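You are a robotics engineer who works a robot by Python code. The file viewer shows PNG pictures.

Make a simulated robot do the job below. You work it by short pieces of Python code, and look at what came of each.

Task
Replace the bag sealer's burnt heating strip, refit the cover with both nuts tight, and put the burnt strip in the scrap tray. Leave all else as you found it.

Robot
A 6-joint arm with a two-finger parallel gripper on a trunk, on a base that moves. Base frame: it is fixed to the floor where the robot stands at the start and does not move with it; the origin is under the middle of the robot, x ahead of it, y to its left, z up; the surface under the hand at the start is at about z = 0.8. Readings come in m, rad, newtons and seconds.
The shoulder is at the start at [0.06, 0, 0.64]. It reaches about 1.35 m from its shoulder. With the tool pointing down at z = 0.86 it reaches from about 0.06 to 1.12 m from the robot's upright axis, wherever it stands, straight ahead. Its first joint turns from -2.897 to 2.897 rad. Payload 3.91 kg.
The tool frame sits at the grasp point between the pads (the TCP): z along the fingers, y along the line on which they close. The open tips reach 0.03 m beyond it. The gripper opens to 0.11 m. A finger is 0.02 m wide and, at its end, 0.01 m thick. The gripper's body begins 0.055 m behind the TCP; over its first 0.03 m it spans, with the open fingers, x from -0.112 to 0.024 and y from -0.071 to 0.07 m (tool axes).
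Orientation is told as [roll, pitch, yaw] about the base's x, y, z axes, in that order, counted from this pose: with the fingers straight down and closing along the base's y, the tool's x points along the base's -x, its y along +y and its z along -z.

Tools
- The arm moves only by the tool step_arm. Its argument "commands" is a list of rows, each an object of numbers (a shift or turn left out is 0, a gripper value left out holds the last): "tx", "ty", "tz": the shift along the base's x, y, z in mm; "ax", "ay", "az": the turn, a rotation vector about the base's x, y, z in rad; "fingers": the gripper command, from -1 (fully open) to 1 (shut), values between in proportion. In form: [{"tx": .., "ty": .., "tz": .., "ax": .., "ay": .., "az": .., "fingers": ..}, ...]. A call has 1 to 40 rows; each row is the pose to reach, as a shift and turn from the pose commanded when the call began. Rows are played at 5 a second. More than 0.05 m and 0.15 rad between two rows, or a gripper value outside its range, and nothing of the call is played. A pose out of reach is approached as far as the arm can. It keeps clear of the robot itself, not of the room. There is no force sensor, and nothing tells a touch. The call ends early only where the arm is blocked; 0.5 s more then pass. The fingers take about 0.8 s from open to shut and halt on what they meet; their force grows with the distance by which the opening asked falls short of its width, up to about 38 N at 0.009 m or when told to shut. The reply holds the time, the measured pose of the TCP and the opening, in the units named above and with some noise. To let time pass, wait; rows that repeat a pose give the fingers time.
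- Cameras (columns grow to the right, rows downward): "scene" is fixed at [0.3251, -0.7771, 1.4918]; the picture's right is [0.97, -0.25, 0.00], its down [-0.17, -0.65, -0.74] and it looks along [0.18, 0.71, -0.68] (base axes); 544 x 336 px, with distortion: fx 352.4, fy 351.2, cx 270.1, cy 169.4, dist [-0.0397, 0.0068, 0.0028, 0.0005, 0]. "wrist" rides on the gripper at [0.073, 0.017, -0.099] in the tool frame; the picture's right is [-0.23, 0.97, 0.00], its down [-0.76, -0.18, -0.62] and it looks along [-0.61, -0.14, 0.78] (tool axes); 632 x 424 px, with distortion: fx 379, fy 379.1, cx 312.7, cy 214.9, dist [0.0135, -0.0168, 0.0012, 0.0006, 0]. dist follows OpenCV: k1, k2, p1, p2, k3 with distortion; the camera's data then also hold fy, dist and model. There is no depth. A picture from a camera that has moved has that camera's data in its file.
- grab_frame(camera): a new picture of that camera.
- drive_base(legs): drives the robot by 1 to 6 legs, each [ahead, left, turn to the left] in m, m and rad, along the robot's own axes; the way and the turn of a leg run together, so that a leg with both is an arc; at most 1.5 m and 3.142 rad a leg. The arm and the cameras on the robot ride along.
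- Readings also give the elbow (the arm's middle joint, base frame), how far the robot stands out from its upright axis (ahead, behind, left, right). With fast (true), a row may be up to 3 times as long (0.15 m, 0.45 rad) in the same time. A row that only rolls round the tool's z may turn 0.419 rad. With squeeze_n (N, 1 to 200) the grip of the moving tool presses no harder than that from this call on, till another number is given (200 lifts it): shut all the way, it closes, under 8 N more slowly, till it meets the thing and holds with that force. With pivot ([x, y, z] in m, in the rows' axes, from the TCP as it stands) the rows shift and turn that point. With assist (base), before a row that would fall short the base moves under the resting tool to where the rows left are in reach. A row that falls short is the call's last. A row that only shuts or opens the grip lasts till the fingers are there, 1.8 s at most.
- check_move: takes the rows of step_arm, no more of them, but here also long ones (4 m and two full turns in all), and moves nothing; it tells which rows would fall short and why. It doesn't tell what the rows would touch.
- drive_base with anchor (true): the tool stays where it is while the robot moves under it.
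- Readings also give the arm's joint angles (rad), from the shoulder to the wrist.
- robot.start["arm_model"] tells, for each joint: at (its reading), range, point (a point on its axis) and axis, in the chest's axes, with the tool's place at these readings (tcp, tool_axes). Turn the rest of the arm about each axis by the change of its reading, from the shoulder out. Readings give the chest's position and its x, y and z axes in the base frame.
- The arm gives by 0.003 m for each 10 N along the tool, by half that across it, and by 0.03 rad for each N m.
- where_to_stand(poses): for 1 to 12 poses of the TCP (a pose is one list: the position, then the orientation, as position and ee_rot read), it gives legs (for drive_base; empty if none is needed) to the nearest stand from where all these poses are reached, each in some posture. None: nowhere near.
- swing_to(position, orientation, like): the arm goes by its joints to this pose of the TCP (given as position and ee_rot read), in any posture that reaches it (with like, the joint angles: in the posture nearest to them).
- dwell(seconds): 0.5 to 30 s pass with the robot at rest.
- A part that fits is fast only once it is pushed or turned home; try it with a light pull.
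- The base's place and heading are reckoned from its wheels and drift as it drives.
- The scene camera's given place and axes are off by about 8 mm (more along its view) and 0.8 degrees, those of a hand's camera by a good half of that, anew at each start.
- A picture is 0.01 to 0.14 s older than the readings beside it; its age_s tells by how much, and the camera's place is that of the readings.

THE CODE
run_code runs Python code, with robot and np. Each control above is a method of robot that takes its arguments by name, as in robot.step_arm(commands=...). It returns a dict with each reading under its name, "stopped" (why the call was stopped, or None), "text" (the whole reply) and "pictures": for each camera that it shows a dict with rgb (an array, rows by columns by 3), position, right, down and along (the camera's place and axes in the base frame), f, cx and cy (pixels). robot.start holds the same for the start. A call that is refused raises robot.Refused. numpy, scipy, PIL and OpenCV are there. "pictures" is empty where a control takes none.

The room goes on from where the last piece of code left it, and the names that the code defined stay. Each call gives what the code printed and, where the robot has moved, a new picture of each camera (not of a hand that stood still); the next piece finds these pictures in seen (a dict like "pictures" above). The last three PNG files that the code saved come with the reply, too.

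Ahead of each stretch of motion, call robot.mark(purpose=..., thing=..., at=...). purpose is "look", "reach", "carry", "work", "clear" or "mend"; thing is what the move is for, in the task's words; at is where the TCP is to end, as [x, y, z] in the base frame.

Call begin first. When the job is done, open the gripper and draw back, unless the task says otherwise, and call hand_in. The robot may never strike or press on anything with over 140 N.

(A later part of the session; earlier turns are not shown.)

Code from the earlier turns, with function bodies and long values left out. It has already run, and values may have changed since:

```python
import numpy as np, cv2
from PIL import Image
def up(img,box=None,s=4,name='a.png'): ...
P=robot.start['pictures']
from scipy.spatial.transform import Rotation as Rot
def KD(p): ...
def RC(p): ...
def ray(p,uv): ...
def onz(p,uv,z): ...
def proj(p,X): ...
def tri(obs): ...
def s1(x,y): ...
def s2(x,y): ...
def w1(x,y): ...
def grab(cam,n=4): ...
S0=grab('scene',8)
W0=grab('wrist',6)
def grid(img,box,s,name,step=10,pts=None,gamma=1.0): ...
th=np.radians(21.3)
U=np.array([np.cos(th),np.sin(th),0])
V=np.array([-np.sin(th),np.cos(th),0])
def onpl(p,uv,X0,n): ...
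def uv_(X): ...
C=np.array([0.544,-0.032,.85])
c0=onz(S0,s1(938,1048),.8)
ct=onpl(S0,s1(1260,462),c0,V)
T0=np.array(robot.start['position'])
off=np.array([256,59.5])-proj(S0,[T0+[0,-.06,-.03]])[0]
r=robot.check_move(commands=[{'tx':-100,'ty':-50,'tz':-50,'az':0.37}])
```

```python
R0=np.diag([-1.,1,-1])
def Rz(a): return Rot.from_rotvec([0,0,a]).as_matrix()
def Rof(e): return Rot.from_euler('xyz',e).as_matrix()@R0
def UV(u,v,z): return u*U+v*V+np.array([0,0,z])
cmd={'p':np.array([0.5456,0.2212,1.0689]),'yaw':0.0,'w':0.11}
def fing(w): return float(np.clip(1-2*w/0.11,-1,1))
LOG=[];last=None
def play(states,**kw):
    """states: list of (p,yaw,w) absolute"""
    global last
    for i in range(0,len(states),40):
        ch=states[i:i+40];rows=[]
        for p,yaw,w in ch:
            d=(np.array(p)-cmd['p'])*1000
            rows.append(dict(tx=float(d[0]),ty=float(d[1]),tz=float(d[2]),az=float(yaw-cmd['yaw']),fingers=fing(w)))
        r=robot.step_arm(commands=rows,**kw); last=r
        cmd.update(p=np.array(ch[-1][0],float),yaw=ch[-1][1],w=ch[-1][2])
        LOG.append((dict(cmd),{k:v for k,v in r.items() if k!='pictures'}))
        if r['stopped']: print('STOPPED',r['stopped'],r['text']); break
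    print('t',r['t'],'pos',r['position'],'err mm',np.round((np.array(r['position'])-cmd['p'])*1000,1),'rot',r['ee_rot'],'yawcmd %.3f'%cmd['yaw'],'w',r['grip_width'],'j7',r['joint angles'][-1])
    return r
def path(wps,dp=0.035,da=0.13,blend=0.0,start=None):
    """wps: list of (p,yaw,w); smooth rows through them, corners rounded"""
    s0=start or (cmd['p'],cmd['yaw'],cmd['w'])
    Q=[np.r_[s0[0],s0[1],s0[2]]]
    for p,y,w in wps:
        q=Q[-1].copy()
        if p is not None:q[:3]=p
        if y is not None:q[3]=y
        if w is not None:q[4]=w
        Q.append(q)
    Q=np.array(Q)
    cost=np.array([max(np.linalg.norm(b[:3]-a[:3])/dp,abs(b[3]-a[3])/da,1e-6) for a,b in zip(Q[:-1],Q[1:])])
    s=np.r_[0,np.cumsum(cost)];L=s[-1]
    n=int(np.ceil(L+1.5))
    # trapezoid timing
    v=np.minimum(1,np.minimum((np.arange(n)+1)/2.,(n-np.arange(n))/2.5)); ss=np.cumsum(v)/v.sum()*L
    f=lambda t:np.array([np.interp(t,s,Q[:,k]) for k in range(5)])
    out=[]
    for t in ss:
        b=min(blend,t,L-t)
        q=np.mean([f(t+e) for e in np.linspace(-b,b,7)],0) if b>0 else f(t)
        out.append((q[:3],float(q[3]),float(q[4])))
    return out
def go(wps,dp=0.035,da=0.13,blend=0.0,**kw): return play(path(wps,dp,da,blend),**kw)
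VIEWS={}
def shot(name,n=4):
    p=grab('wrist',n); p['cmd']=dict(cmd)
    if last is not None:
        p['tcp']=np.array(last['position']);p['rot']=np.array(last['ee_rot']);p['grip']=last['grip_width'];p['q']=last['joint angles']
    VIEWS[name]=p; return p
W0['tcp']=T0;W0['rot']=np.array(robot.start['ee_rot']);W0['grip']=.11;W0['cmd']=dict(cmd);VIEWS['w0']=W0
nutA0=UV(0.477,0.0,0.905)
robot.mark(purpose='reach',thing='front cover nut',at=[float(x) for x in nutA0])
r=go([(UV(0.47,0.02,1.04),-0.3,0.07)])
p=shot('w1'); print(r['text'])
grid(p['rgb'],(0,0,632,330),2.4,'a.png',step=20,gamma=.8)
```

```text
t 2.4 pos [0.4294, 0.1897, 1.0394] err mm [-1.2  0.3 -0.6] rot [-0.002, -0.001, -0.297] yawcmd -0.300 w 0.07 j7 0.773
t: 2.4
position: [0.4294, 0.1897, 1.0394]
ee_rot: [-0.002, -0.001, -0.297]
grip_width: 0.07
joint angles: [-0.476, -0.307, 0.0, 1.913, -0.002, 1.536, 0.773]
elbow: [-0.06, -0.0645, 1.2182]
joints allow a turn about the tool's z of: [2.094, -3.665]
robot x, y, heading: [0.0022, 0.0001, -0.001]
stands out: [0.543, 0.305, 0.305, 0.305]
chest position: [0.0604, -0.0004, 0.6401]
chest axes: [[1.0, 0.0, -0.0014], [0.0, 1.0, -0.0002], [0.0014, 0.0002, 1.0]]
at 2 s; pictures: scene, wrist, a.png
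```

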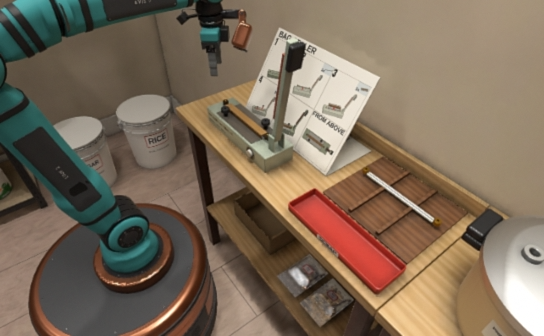

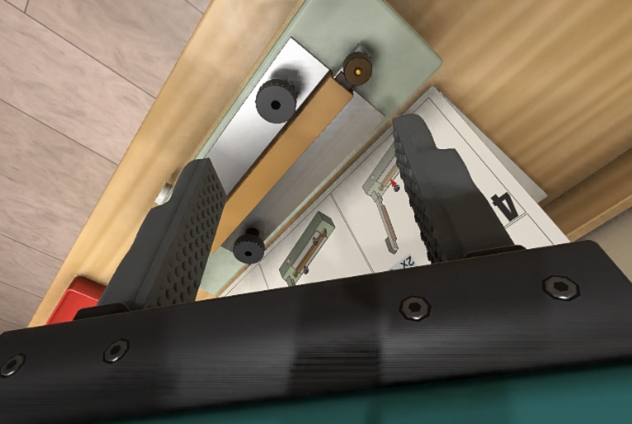

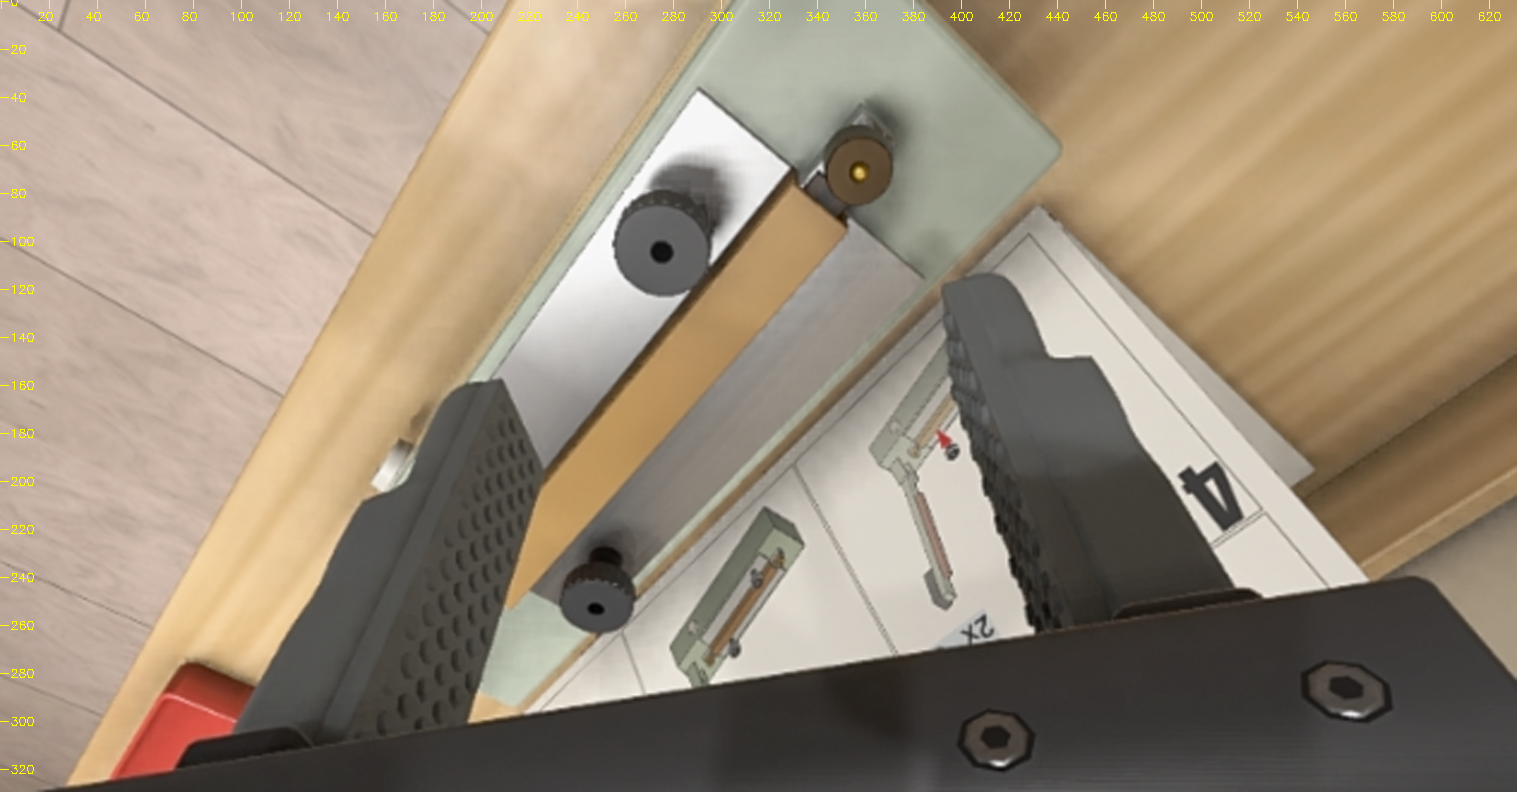

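```python
print(tri([(W0,(97,104.2)),(VIEWS['w1'],(247.8,253))]))
print(uv_(onz(VIEWS['w1'],(275,104.3),0.89)))
r=go([(UV(0.477,0.008,0.995),-1.3,0.06)])
p=shot('w2')
grid(p['rgb'],(100,0,520,330),3.4,'a.png',step=20,gamma=.8)
```

```text
(array([0.5471, 0.0494, 0.8849]), [0.0008966910878252098, 0.0008966910878251894])
[ 0.4636 -0.0175  0.89  ]
t 5.2 pos [0.4393, 0.1805, 0.995] err mm [-2.2 -0.2  0. ] rot [-0.004, 0.0, -1.301] yawcmd -1.300 w 0.0603 j7 1.745
at 5 s; pictures: scene, wrist, a.png
```

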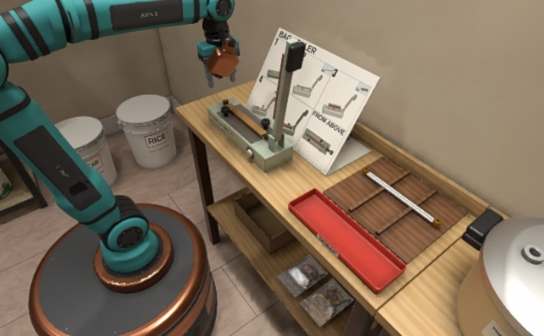

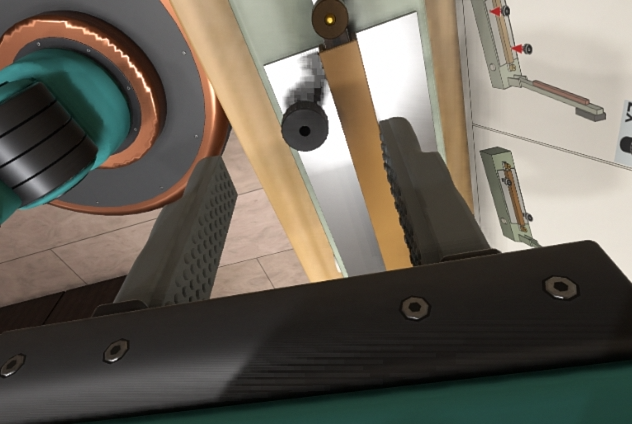

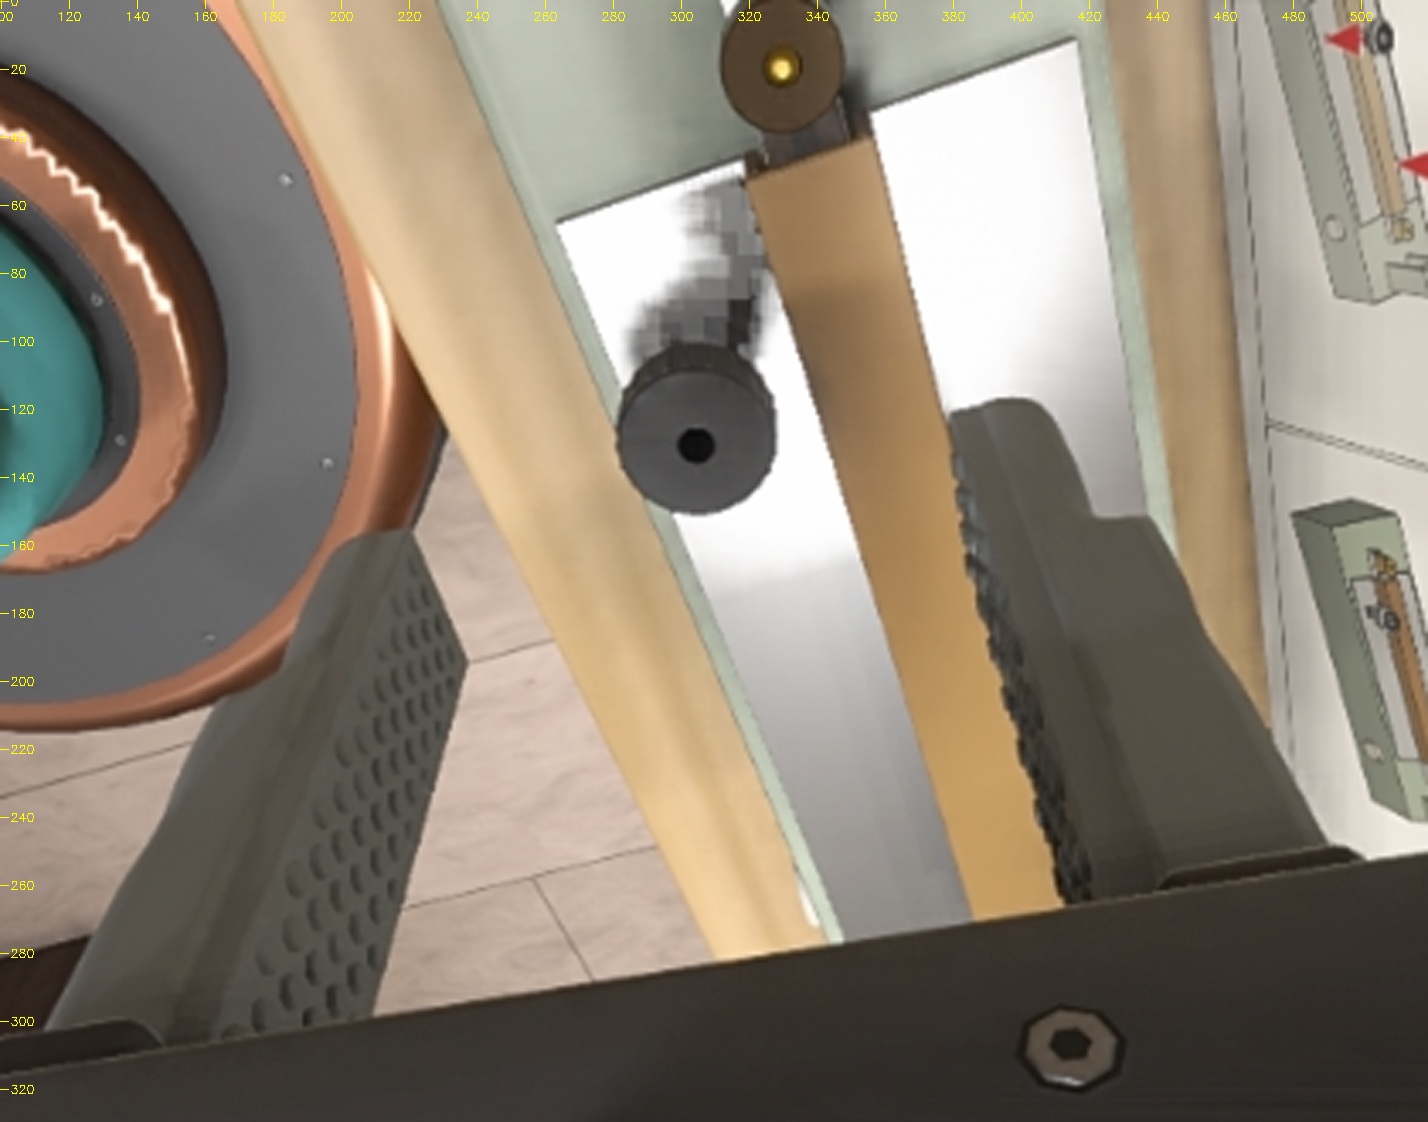

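```python
for i in range(4):
    q=robot.grab_frame(camera='wrist')['pictures']['wrist'];print(q['position'],q['right'],q['along'],q['age_s'])
for k,p in VIEWS.items():
    Rt=Rof(p['rot']);print(k,Rt.T@(p['position']-p['tcp']),(RC(p)@Rt).ravel())
def blob(p,uv,r=8,dark=True):
    g=p['rgb'].astype(float).mean(2);x,y=int(round(uv[0])),int(round(uv[1]))
    for it in range(2):
        sub=g[y-r:y+r+1,x-r:x+r+1];yy,xx=np.mgrid[-r:r+1,-r:r+1];m=(xx**2+yy**2<=r*r)
        if not dark: sub=-sub
        ring=m&(xx**2+yy**2>=(r-1.5)**2)
        bg=np.median(sub[ring]);lo=np.percentile(sub[m],4)
        w=np.clip((bg-sub)/(bg-lo),0,1);w=np.clip((w-.25)/.5,0,1)*m
        c=np.array([x+(w*xx).sum()/w.sum(),y+(w*yy).sum()/w.sum()]);x,y=int(round(c[0])),int(round(c[1]))
    return c
def tiles(items,name,r=12,s=12,gamma=.8,cols=5):
    ims=[]
    for p,uv,lab in items:
        img=p['rgb'] if isinstance(p,dict) else p
        M=np.array([[1/s,0,uv[0]-r+.5/s],[0,1/s,uv[1]-r+.5/s]])
        im=cv2.warpAffine(img,M,(2*r*s,2*r*s),flags=cv2.INTER_CUBIC|cv2.WARP_INVERSE_MAP)
        im=np.ascontiguousarray(((im/255.)**gamma*255).astype(np.uint8));c=r*s
        for k in range(-r+2,r,2):
            cv2.line(im,(c+k*s,0),(c+k*s,4),(255,255,0));cv2.line(im,(0,c+k*s),(4,c+k*s),(255,255,0))
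        cv2.line(im,(c-5,c),(c+5,c),(255,0,255));cv2.line(im,(c,c-5),(c,c+5),(255,0,255))
        cv2.putText(im,'%s %.1f,%.1f'%(lab,uv[0],uv[1]),(4,2*c-6),0,.42,(0,255,255),1);ims.append(im)
    while len(ims)%cols: ims.append(np.zeros_like(ims[0]))
    Image.fromarray(np.vstack([np.hstack(ims[i:i+cols]) for i in range(0,len(ims),cols)])).save(name)
w1_,w2_=VIEWS['w1'],VIEWS['w2']
OBS={'w0':{'nB':blob(W0,(97,104),7),'pB':(27.5,103.3),'cBb':(101.3,126.2),'cBf':(-0.5,32),'rBb':(56.2,100.3),'rBf':(31,77.8),'sBb':(59,168.5)},
 'w1':{'nA':blob(w1_,(275,104),8),'nB':blob(w1_,(247.8,253),6),'pA':(357.5,71.5),'cAf':(290.6,36.5),'cAb':(384.7,114.5),'rAb':(352.3,93),'rAf':(330,74.5)},
 'w2':{'nA':blob(w2_,(304.5,130.7),9),'pA':(329.7,19.7),'cAf':(263.2,64.4),'cAb':(416,10.7),'rAb':(356.5,40),'rAf':(318.5,53.2)}}
FOBS={'w0':{(1,-1):(161.7,167.5),(-1,-1):(182.3,205),(1,1):(448.5,105.7),(-1,1):(449,154.5)},
 'w1':{(1,-1):(208.3,157.3),(-1,-1):(226,197.5),(1,1):(392,118)},
 'w2':{(1,-1):(221,155.2),(-1,-1):(237.3,194.3),(1,1):(379,120.8)}}
tiles([(VIEWS[k],uv,k+n) for k in OBS for n,uv in OBS[k].items()],'a.png')
tiles([(VIEWS[k],uv,k+str(n)) for k in FOBS for n,uv in FOBS[k].items()],'b.png')
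```

```text
[0.4374 0.2564 1.0946] [ 0.999   0.0433 -0.0047] [ 0.0234 -0.6217 -0.7829] 0.027
[0.4374 0.2564 1.0946] [ 0.999   0.0433 -0.0047] [ 0.0234 -0.6217 -0.7829] 0.027
[0.4374 0.2564 1.0946] [ 0.999   0.0433 -0.0047] [ 0.0234 -0.6217 -0.7829] 0.027
[0.4374 0.2564 1.0946] [ 0.999   0.0433 -0.0047] [ 0.0234 -0.6217 -0.7829] 0.027
w0 [ 0.0731  0.0176 -0.0972] [-0.2271  0.9739  0.0013 -0.7614 -0.1767 -0.6238 -0.6073 -0.1427  0.7816]
w1 [ 0.0746  0.0151 -0.0998] [-0.2275  0.9737 -0.0007 -0.7608 -0.1782 -0.6241 -0.6078 -0.1414  0.7814]
w2 [ 0.0737  0.018  -0.0997] [-0.2245  0.9744  0.0008 -0.7636 -0.1754 -0.6215 -0.6054 -0.14    0.7835]
at 5 s; pictures: a.png, b.png
```

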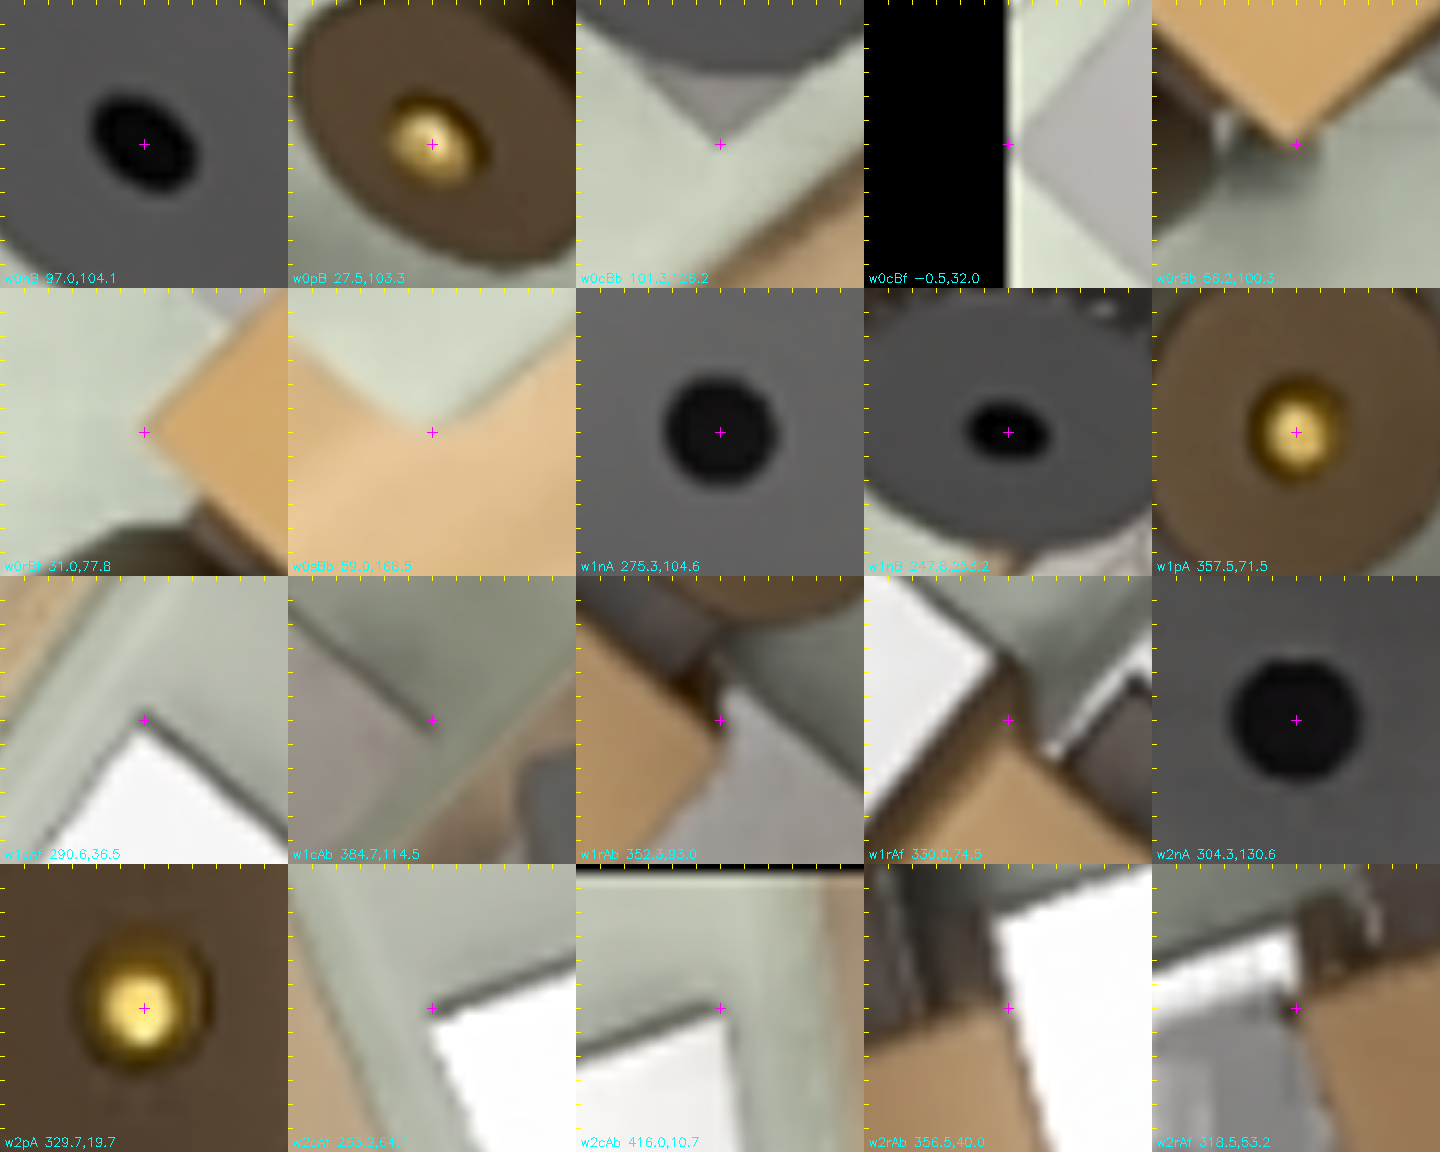

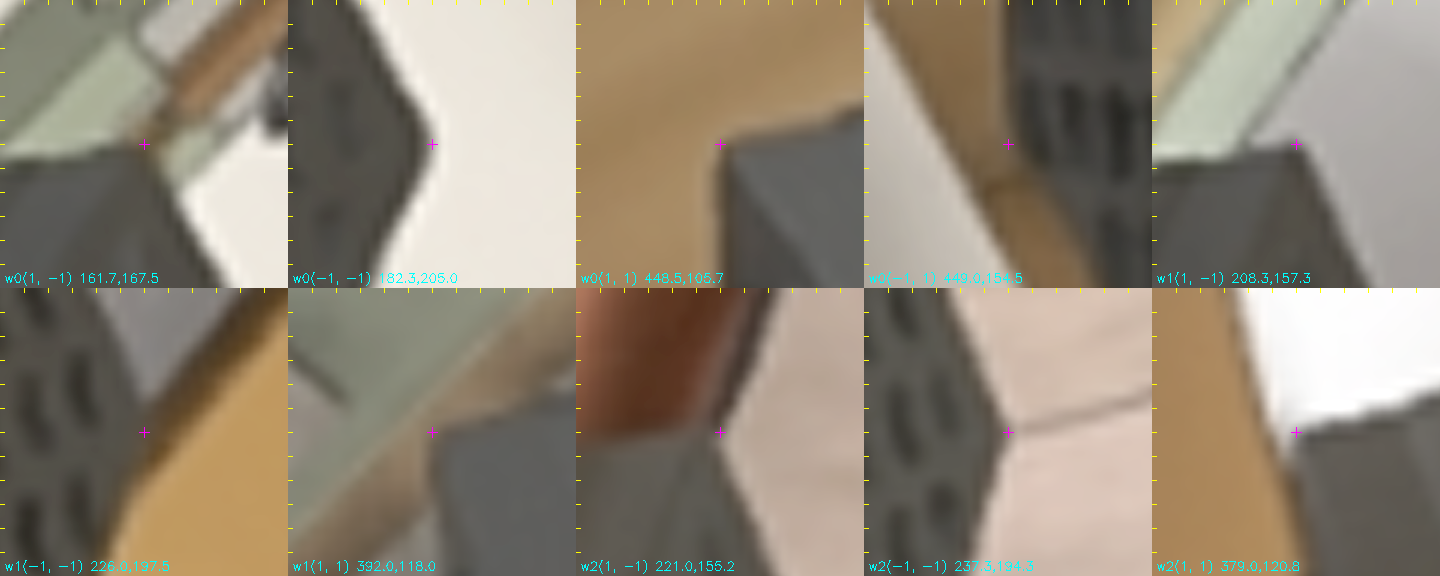

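```python
from scipy.optimize import least_squares
def ortho(M):
    u,s,v=np.linalg.svd(M);return u@v
for k,p in VIEWS.items():
    Rt=Rz(p['cmd']['yaw'])@R0;print(k,Rt.T@(p['position']-p['cmd']['p']),(RC(p)@Rt).ravel())
MR=ortho(np.mean([RC(p)@Rof(p['rot']) for p in VIEWS.values()],0))  # cam<-tool
MP=np.array([0.0733,0.017,-0.099])
def toolpose(p):
    Rt=ortho(RC(p)).T@MR; return np.array(p['position'])-Rt@MP,Rt
for k,p in VIEWS.items():
    t,Rt=toolpose(p);print(k,(t-p['cmd']['p'])*1000,Rot.from_matrix(Rt@R0.T).as_euler('xyz'))
OBS['w1'].update(cAf=(290.4,37.3),cAb=(384.7,115.5),rAb=(352.3,95),rAf=(330,76));OBS['w2'].update(cAf=(263,65),cAb=(416.2,11.3),rAb=(356.5,40.5),rAf=(318.5,54))
OBS['w0']['cBf']=(-0.5,33)
K_,D_=KD(W0)
def pc(c): return cv2.projectPoints(np.atleast_2d(c),np.zeros(3),np.zeros(3),K_,D_)[0][:,0]
CAL={'x':np.zeros(6),'fz':0.03,'fx':0.01,'fo':0.0}
def camtool(x): return Rot.from_rotvec(x[3:6]).as_matrix()@MR, MP+x[:3]
def cal(p,x=None,dv=None):
    x=CAL['x'] if x is None else x
    t,Rt=toolpose(p);Rc,Pc=camtool(x);Rw=Rc@Rt.T
    q=dict(p);q['position']=t+Rt@Pc;q['right'],q['down'],q['along']=Rw;return q
def BA(sig_t=0.0004,sig_r=0.001,verbose=True):
    cnt={}
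    for k in OBS:
        for n in OBS[k]: cnt.setdefault(n,[]).append(k)
    names=[n for n in cnt if len(cnt[n])>1];ks=list(OBS)
    X0=np.array([tri([(cal(VIEWS[k]),OBS[k][n]) for k in cnt[n]])[0] for n in names])
    TP={k:toolpose(VIEWS[k]) for k in ks}
    def res(z,rep=False):
        x=z[:6];fz,fx,fo=z[6:9];X=z[9:9+3*len(names)].reshape(-1,3);dv=z[9+3*len(names):].reshape(-1,6)
        Rc,Pc=camtool(x);o=[]
        for i,k in enumerate(ks):
            t,Rt=TP[k];t=t+dv[i,:3];Rt=Rot.from_rotvec(dv[i,3:]).as_matrix()@Rt
            ns=[n for n in OBS[k] if n in names]
            if ns:
                c=((X[[names.index(n) for n in ns]]-t)@Rt-Pc)@Rc.T
                e=pc(c)-np.array([OBS[k][n] for n in ns]);o+=list(e.ravel()/0.4)
                if rep: print(k,dict(zip(ns,np.round(e,1).tolist())),np.round(dv[i]*1000,1))
            o+=list(dv[i,:3]/sig_t)+list(dv[i,3:]/sig_r)
        for k in FOBS:
            w=VIEWS[k]['cmd']['w'] if 'fw' not in VIEWS[k] else VIEWS[k]['fw']
            c=(np.array([[a*fx,b*(w/2+fo),fz] for a,b in FOBS[k]])-Pc)@Rc.T
            e=pc(c)-np.array(list(FOBS[k].values()));o+=list(e.ravel()/0.7)
            if rep: print('F',k,np.round(e,1).tolist())
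        o+=list(x[:3]/0.004)+list(x[3:]/0.008)+[(fz-.03)/.0005,(fx-.01)/.001,fo/.0007]
        return np.array(o)
    z0=np.r_[CAL['x'],.03,.01,0,X0.ravel(),np.zeros(6*len(ks))]
    s=least_squares(res,z0,x_scale=0.001,loss='soft_l1',f_scale=2.0);z=s.x
    CAL.update(x=z[:6],fz=z[6],fx=z[7],fo=z[8])
    cov=np.linalg.inv(s.jac.T@s.jac);sd=np.sqrt(np.diag(cov))
    PT.update({n:z[9+3*i:12+3*i] for i,n in enumerate(names)})
    if verbose:
        res(z,True);print('cal',z[:9]*1000,'sd',sd[:9]*1000)
        for i,n in enumerate(names):print(n,PT[n],'uv',uv_(PT[n]),'sd',sd[9+3*i:12+3*i]*1000)
PT={}
BA()
```

```text
w0 [ 0.073   0.0176 -0.0973] [-0.2271  0.9739  0.0015 -0.762  -0.1767 -0.623  -0.6065 -0.1427  0.7822]
w1 [ 0.076   0.0151 -0.0991] [-0.2246  0.9744  0.001  -0.7607 -0.1747 -0.6252 -0.609  -0.1411  0.7805]
w2 [ 0.074   0.0163 -0.0996] [-0.2255  0.9742  0.0047 -0.7635 -0.1737 -0.6222 -0.6053 -0.1438  0.7829]
w0 [ 0.2543  0.4416 -1.7065] [-0.001   0.0003 -0.0008]
w1 [-2.8582 -1.1231  0.2999] [-0.0011 -0.0025 -0.2982]
w2 [-1.2365  0.6043  0.5095] [-0.0038  0.0021 -1.2991]
w0 {'nB': [-0.1, 0.1]} [-0.  -0.2  0.1 -0.4  0.  -0. ]
w1 {'nA': [0.0, -0.0], 'nB': [0.2, -0.1], 'pA': [0.1, -0.1], 'cAf': [0.4, -0.6], 'cAb': [-0.1, 0.2], 'rAb': [-0.1, 0.1], 'rAf': [-0.2, 0.3]} [-0.1  0.5 -0.1  0.6  0.1 -0.1]
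w2 {'nA': [0.0, 0.0], 'pA': [0.1, 0.1], 'cAf': [0.2, 0.5], 'cAb': [-0.1, -0.1], 'rAb': [-0.0, -0.1], 'rAf': [-0.1, -0.2]} [ 0.1 -0.2  0.  -0.2 -0.   0.3]
F w0 [[-0.5, -0.3], [0.0, 0.6], [0.0, 0.6], [-0.1, -0.9]]
F w1 [[0.1, -0.1], [0.4, -0.5], [0.3, 0.2]]
F w2 [[-0.5, -0.6], [0.4, 0.5], [-0.4, 0.4]]
cal [-0.78    2.7236 -1.6402 -8.3938 -6.1613  0.0028 30.0236  9.7774  0.7944] sd [0.963  0.7516 1.1182 5.7864 4.4912 1.9855 0.4968 0.1363 0.319 ]
nB [0.5457 0.0567 0.8876] uv [ 0.5291 -0.1454  0.8876] sd [1.3958 1.6672 2.424 ]
nA [0.4401 0.1565 0.8873] uv [ 0.4669 -0.014   0.8873] sd [0.5096 1.0197 2.8829]
pA [0.4511 0.2152 0.8787] uv [0.4985 0.0366 0.8787] sd [0.5558 0.6124 3.2647]
cAf [0.4136 0.1843 0.8582] uv [0.4523 0.0215 0.8582] sd [0.6006 0.7611 3.4747]
cAb [0.501  0.2174 0.855 ] uv [0.5457 0.0206 0.855 ] sd [1.4695 0.7272 4.8303]
rAb [0.4671 0.204  0.8706] uv [0.5093 0.0204 0.8706] sd [0.7567 0.7009 3.6684]
rAf [0.4463 0.1966 0.873 ] uv [0.4873 0.0211 0.873 ] sd [0.5326 0.7032 3.3321]
at 5 s; pictures: none, as the robot has not moved
```

```python
OFF=np.array([0.0015,0,0])
nA=PT['nA'].copy()
r=go([(np.r_[nA[:2],0.935]+OFF,-2.4,0.042)])
p=shot('w3');t,Rt=toolpose(p);print((t-cmd['p'])*1000)
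pts=proj(cal(p),[PT[n] for n in PT]);print(dict(zip(PT,pts)))
grid(p['rgb'],(100,0,520,330),3.4,'a.png',step=20,gamma=.7,pts=pts)
```

```text
t 8.0 pos [0.4414, 0.1571, 0.9356] err mm [-0.2  0.6  0.6] rot [-0.002, -0.002, -2.399] yawcmd -2.400 w 0.0414 j7 2.791
[-0.8192 -0.6698 -0.5701]
{'nB': array([682.7544,  34.6412]), 'nA': array([301.8539, 140.5977]), 'pA': array([181.6153,  39.3488]), 'cAf': array([229.3998, 130.8259]), 'cAb': array([ 235.9266, -108.834 ]), 'rAb': array([228.0944,  10.6206]), 'rAf': array([225.1462,  70.0075])}
at 8 s; pictures: scene, wrist, a.png
```

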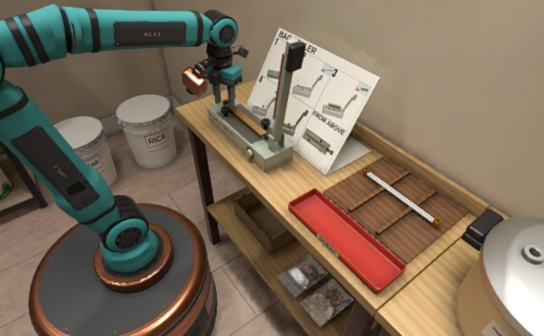

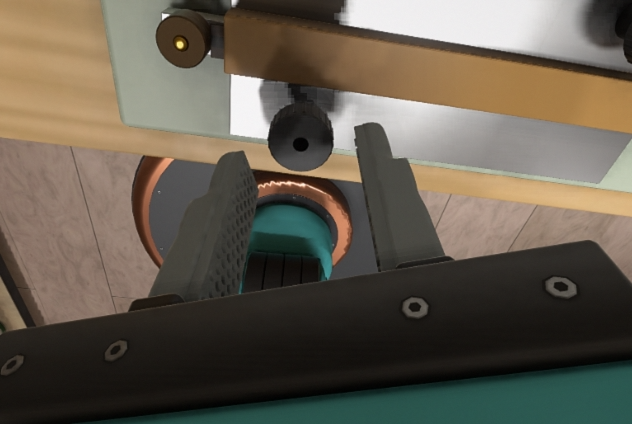

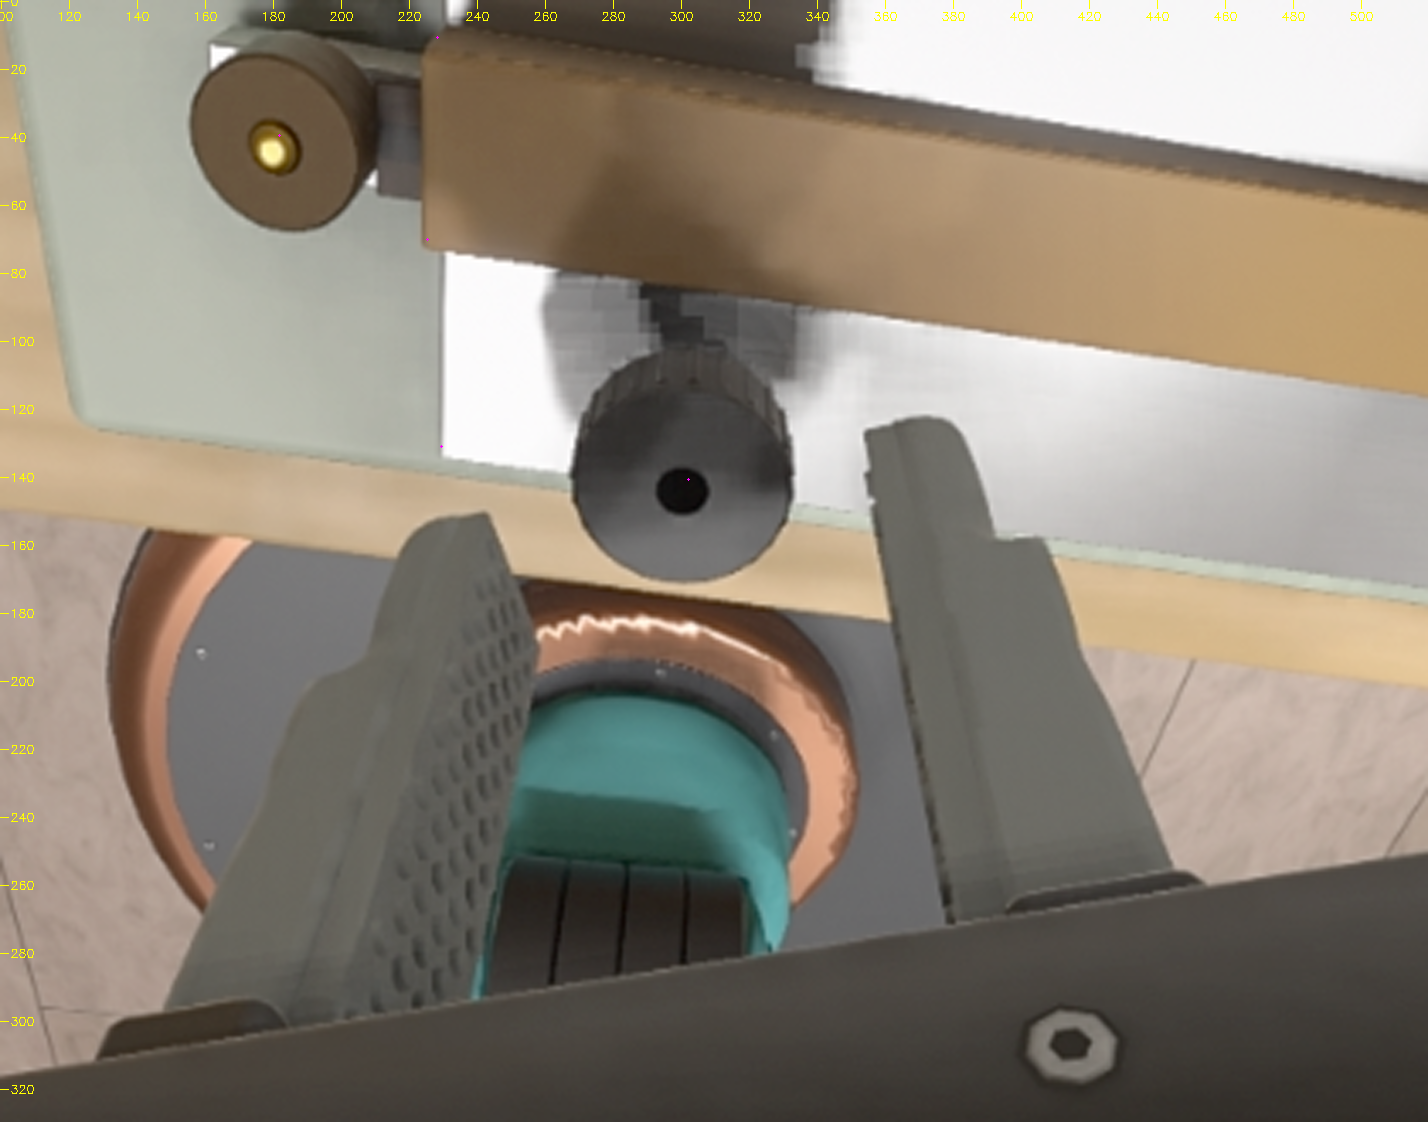

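```python
w3_=VIEWS['w3']
OBS['w3']={'nA':blob(w3_,(300.3,144),11),'pA':(179.8,43),'cAf':(229.5,134.2),'rAf':(223.6,73),'rAb':(223.8,14.3),'cBf':(598.5,183.5)}
FOBS['w3']={(1,-1):(242.8,150.3),(-1,-1):(258.5,190.5),(1,1):(353.5,126)}
w3_['fw']=0.0414
tiles([(w3_,uv,n) for n,uv in OBS['w3'].items()]+[(w3_,uv,str(n)) for n,uv in FOBS['w3'].items()],'a.png')
# use mean of camera-derived, reading and commanded pose
def toolpose(p):
    Rt=ortho(RC(p)).T@MR; t=np.array(p['position'])-Rt@MP
    t=(t+p['tcp'])/2; Rt=ortho(Rt+Rof(p['rot']))
    return t,Rt
BA(0.0006,0.0015)
def circ(p,C,r,n=60):
    a=np.linspace(0,2*np.pi,n);return proj(cal(p),np.array(C)+np.c_[r*np.cos(a),r*np.sin(a),0*a])
c=onz(cal(w3_),OBS['w3']['nA'],PT['nA'][2])
grid(w3_['rgb'],(255,85,345,185),10,'b.png',gamma=.6,pts=np.vstack([circ(w3_,c,.013),circ(w3_,c-[0,0,.012],.013)]))
c=onz(cal(w1_),OBS['w1']['nB'],PT['nB'][2])
grid(w1_['rgb'],(220,210,280,275),14,'c.png',gamma=.6,pts=np.vstack([circ(w1_,c,.013),circ(w1_,c-[0,0,.012],.013),circ(w1_,c-[0,0,.032],.006)]))
```

```text
w0 {'nB': [-0.0, 0.0], 'cBf': [0.0, -0.1]} [-0.2 -0.  -0.   0.   0.2 -0.3]
w1 {'nA': [0.1, -0.1], 'nB': [0.0, -0.0], 'pA': [0.0, -0.1], 'cAf': [-0.2, -0.3], 'cAb': [-0.1, 0.2], 'rAb': [0.6, 0.2], 'rAf': [-0.2, 0.3]} [-0.   0.2  0.2  0.2 -0.1 -0.2]
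w2 {'nA': [0.1, 0.1], 'pA': [0.0, 0.1], 'cAf': [0.1, 1.2], 'cAb': [-0.1, -0.1], 'rAb': [0.0, -0.5], 'rAf': [-0.0, -0.3]} [ 0.5 -0.   0.1 -0.3 -0.1  1.1]
w3 {'nA': [0.0, 0.0], 'pA': [-0.0, -0.1], 'cAf': [-0.5, -0.5], 'rAf': [0.0, 0.0], 'rAb': [0.3, 0.4], 'cBf': [0.0, -0.0]} [-0.3 -0.1 -0.2  0.  -0.1 -0.5]
F w0 [[-0.5, -0.2], [0.1, 0.6], [-0.0, 0.5], [-0.1, -1.2]]
F w1 [[-0.0, 0.0], [0.4, -0.5], [0.3, 0.1]]
F w2 [[-0.7, -0.5], [0.3, 0.5], [-0.4, 0.3]]
F w3 [[0.2, -0.4], [0.2, 0.1], [0.0, 0.4]]
cal [-0.3305  3.1675 -1.5453 -4.8511 -4.1214 -1.0017 30.0229  9.7808  0.881 ] sd [0.8155 0.5997 0.7795 4.3259 3.7189 1.9205 0.4966 0.1188 0.2084]
nB [0.5448 0.0582 0.8909] uv [ 0.5287 -0.1436  0.8909] sd [1.2333 1.512  2.5546]
cBf [0.4856 0.0028 0.8667] uv [ 0.4535 -0.1738  0.8667] sd [0.8703 3.9468 4.1626]
nA [0.44   0.1577 0.8909] uv [ 0.4672 -0.0129  0.8909] sd [0.4823 0.5683 1.3291]
pA [0.4509 0.2154 0.8826] uv [0.4984 0.0368 0.8826] sd [0.4666 0.4435 1.3372]
cAf [0.4139 0.1846 0.8623] uv [0.4527 0.0216 0.8623] sd [0.5782 0.4823 1.5543]
cAb [0.4996 0.2176 0.8604] uv [0.5445 0.0212 0.8604] sd [0.787  0.5809 2.6383]
rAb [0.4665 0.2049 0.8761] uv [0.509  0.0214 0.8761] sd [0.4604 0.4642 1.459 ]
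rAf [0.4463 0.1971 0.8768] uv [0.4874 0.0216 0.8768] sd [0.4754 0.4547 1.4078]
at 8 s; pictures: a.png, b.png, c.png
```

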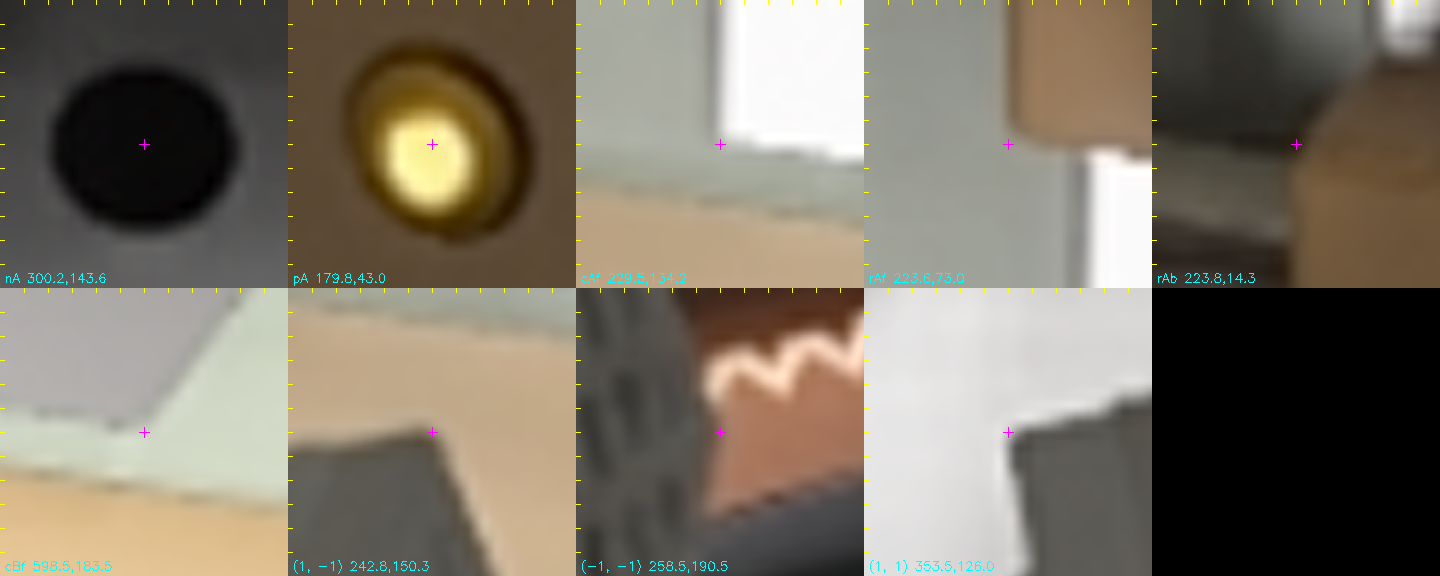

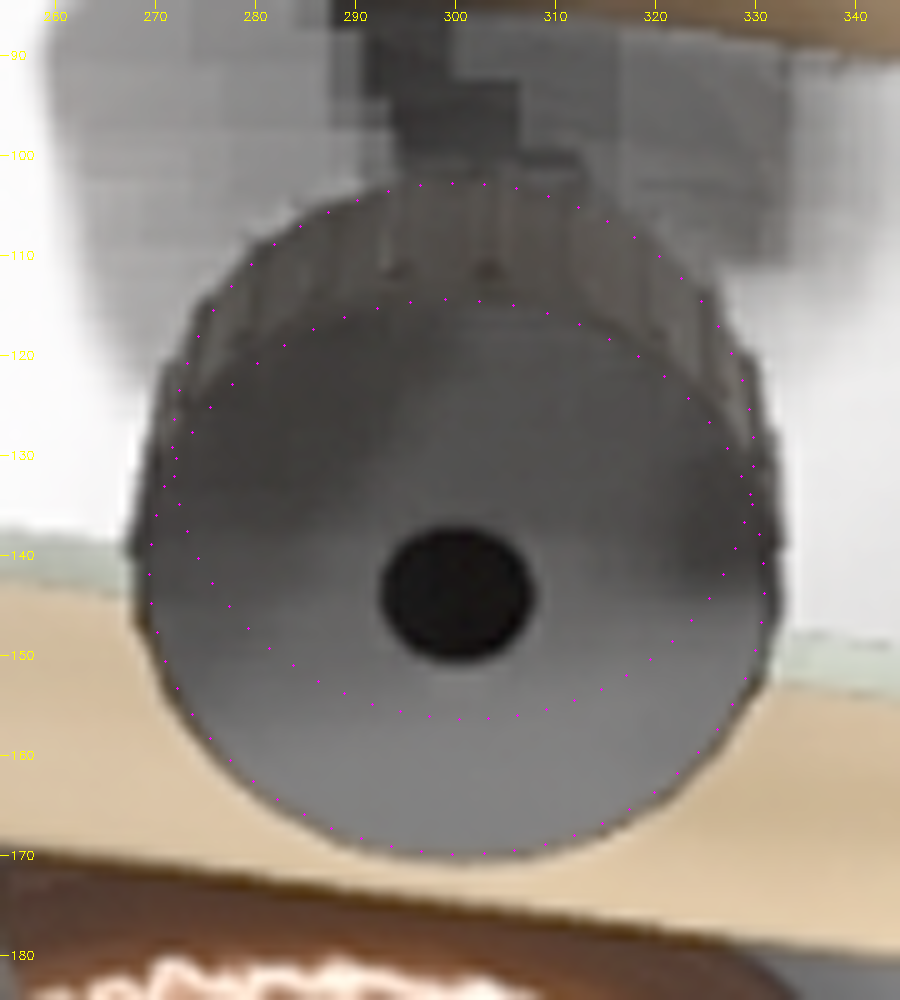

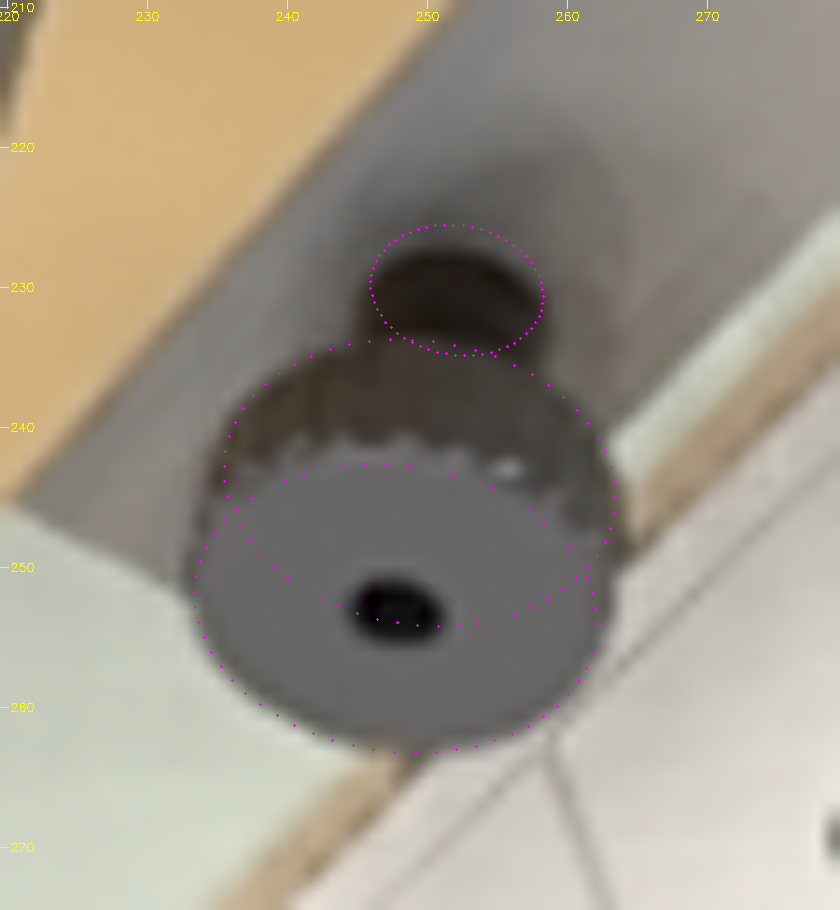

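```python
OFF=np.array([0.0011,0.0001,0.0002])
nA=PT['nA'].copy();nB=PT['nB'].copy()
ZG=0.911
gA=np.r_[nA[:2],ZG]+OFF
st=path([(gA,None,0.036)],dp=0.012)
st+=[(gA,cmd['yaw'],0.0)]
r=play(st,squeeze_n=30)
p=shot('w4')
def intool(p,uv,z):
    Rc,Pc=camtool(CAL['x']);n=cv2.undistortPoints(np.array([[uv]],float),K_,D_)[0,0];d=Rc.T@np.r_[n,1];return Pc+d*(z-Pc[2])/d[2]
def ptool(X):
    Rc,Pc=camtool(CAL['x']);return pc((np.atleast_2d(X)-Pc)@Rc.T)
g=ptool([0,0,0.02])[0];h=blob(p,g,13);print(g,h,intool(p,h,0.02))
a=np.linspace(0,2*np.pi,60)
grid(p['rgb'],(150,0,470,260),4.2,'a.png',step=20,gamma=.7,pts=ptool(intool(p,h,0.02)+np.c_[.0133*np.cos(a),.0133*np.sin(a),0*a]))
```

```text
t 9.9 pos [0.4398, 0.1577, 0.9097] err mm [-1.3 -0.1 -1.5] rot [0.001, -0.004, -2.403] yawcmd -2.400 w 0.0263 j7 2.798
[302.8701 174.0207] [302.2334 175.0269] [-0.0004 -0.0003  0.02  ]
at 10 s; pictures: scene, wrist, a.png
```

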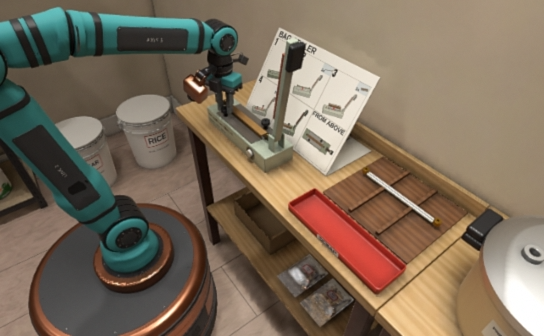

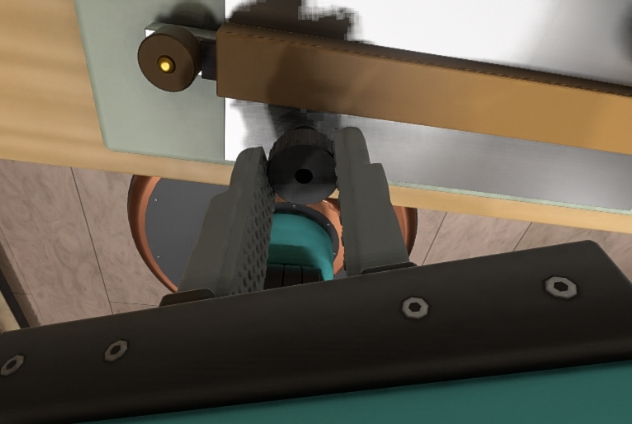

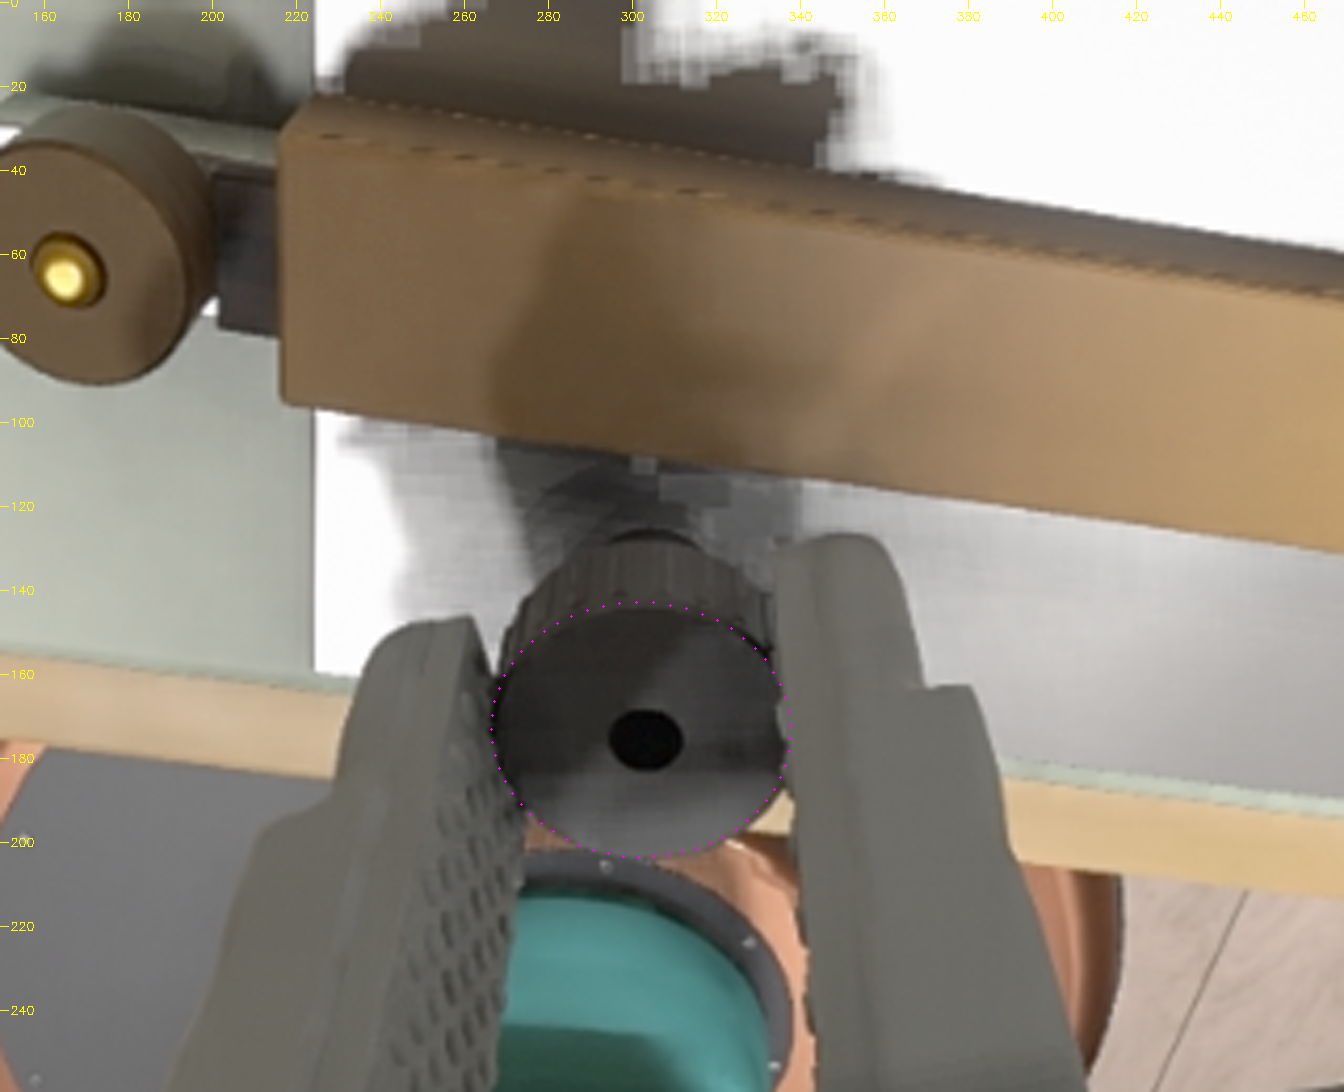

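```python
robot.mark(purpose='work',thing='front cover nut',at=[float(x) for x in gA])
r=go([(gA+[0,0,.0002],-1.8,0.0)],da=0.12)
p=shot('w5');h=blob(p,(302,175),12);print(h)
pts=proj(cal(p),[PT[n] for n in PT])
grid(p['rgb'],(150,0,470,260),4.2,'a.png',step=20,gamma=.7,pts=pts)
```

```text
t 11.7 pos [0.4393, 0.158, 0.9098] err mm [-1.8  0.2 -1.6] rot [-0.002, -0.002, -1.805] yawcmd -1.800 w 0.0263 j7 2.204
[302.9683 175.8493]
at 12 s; pictures: scene, wrist, a.png
```

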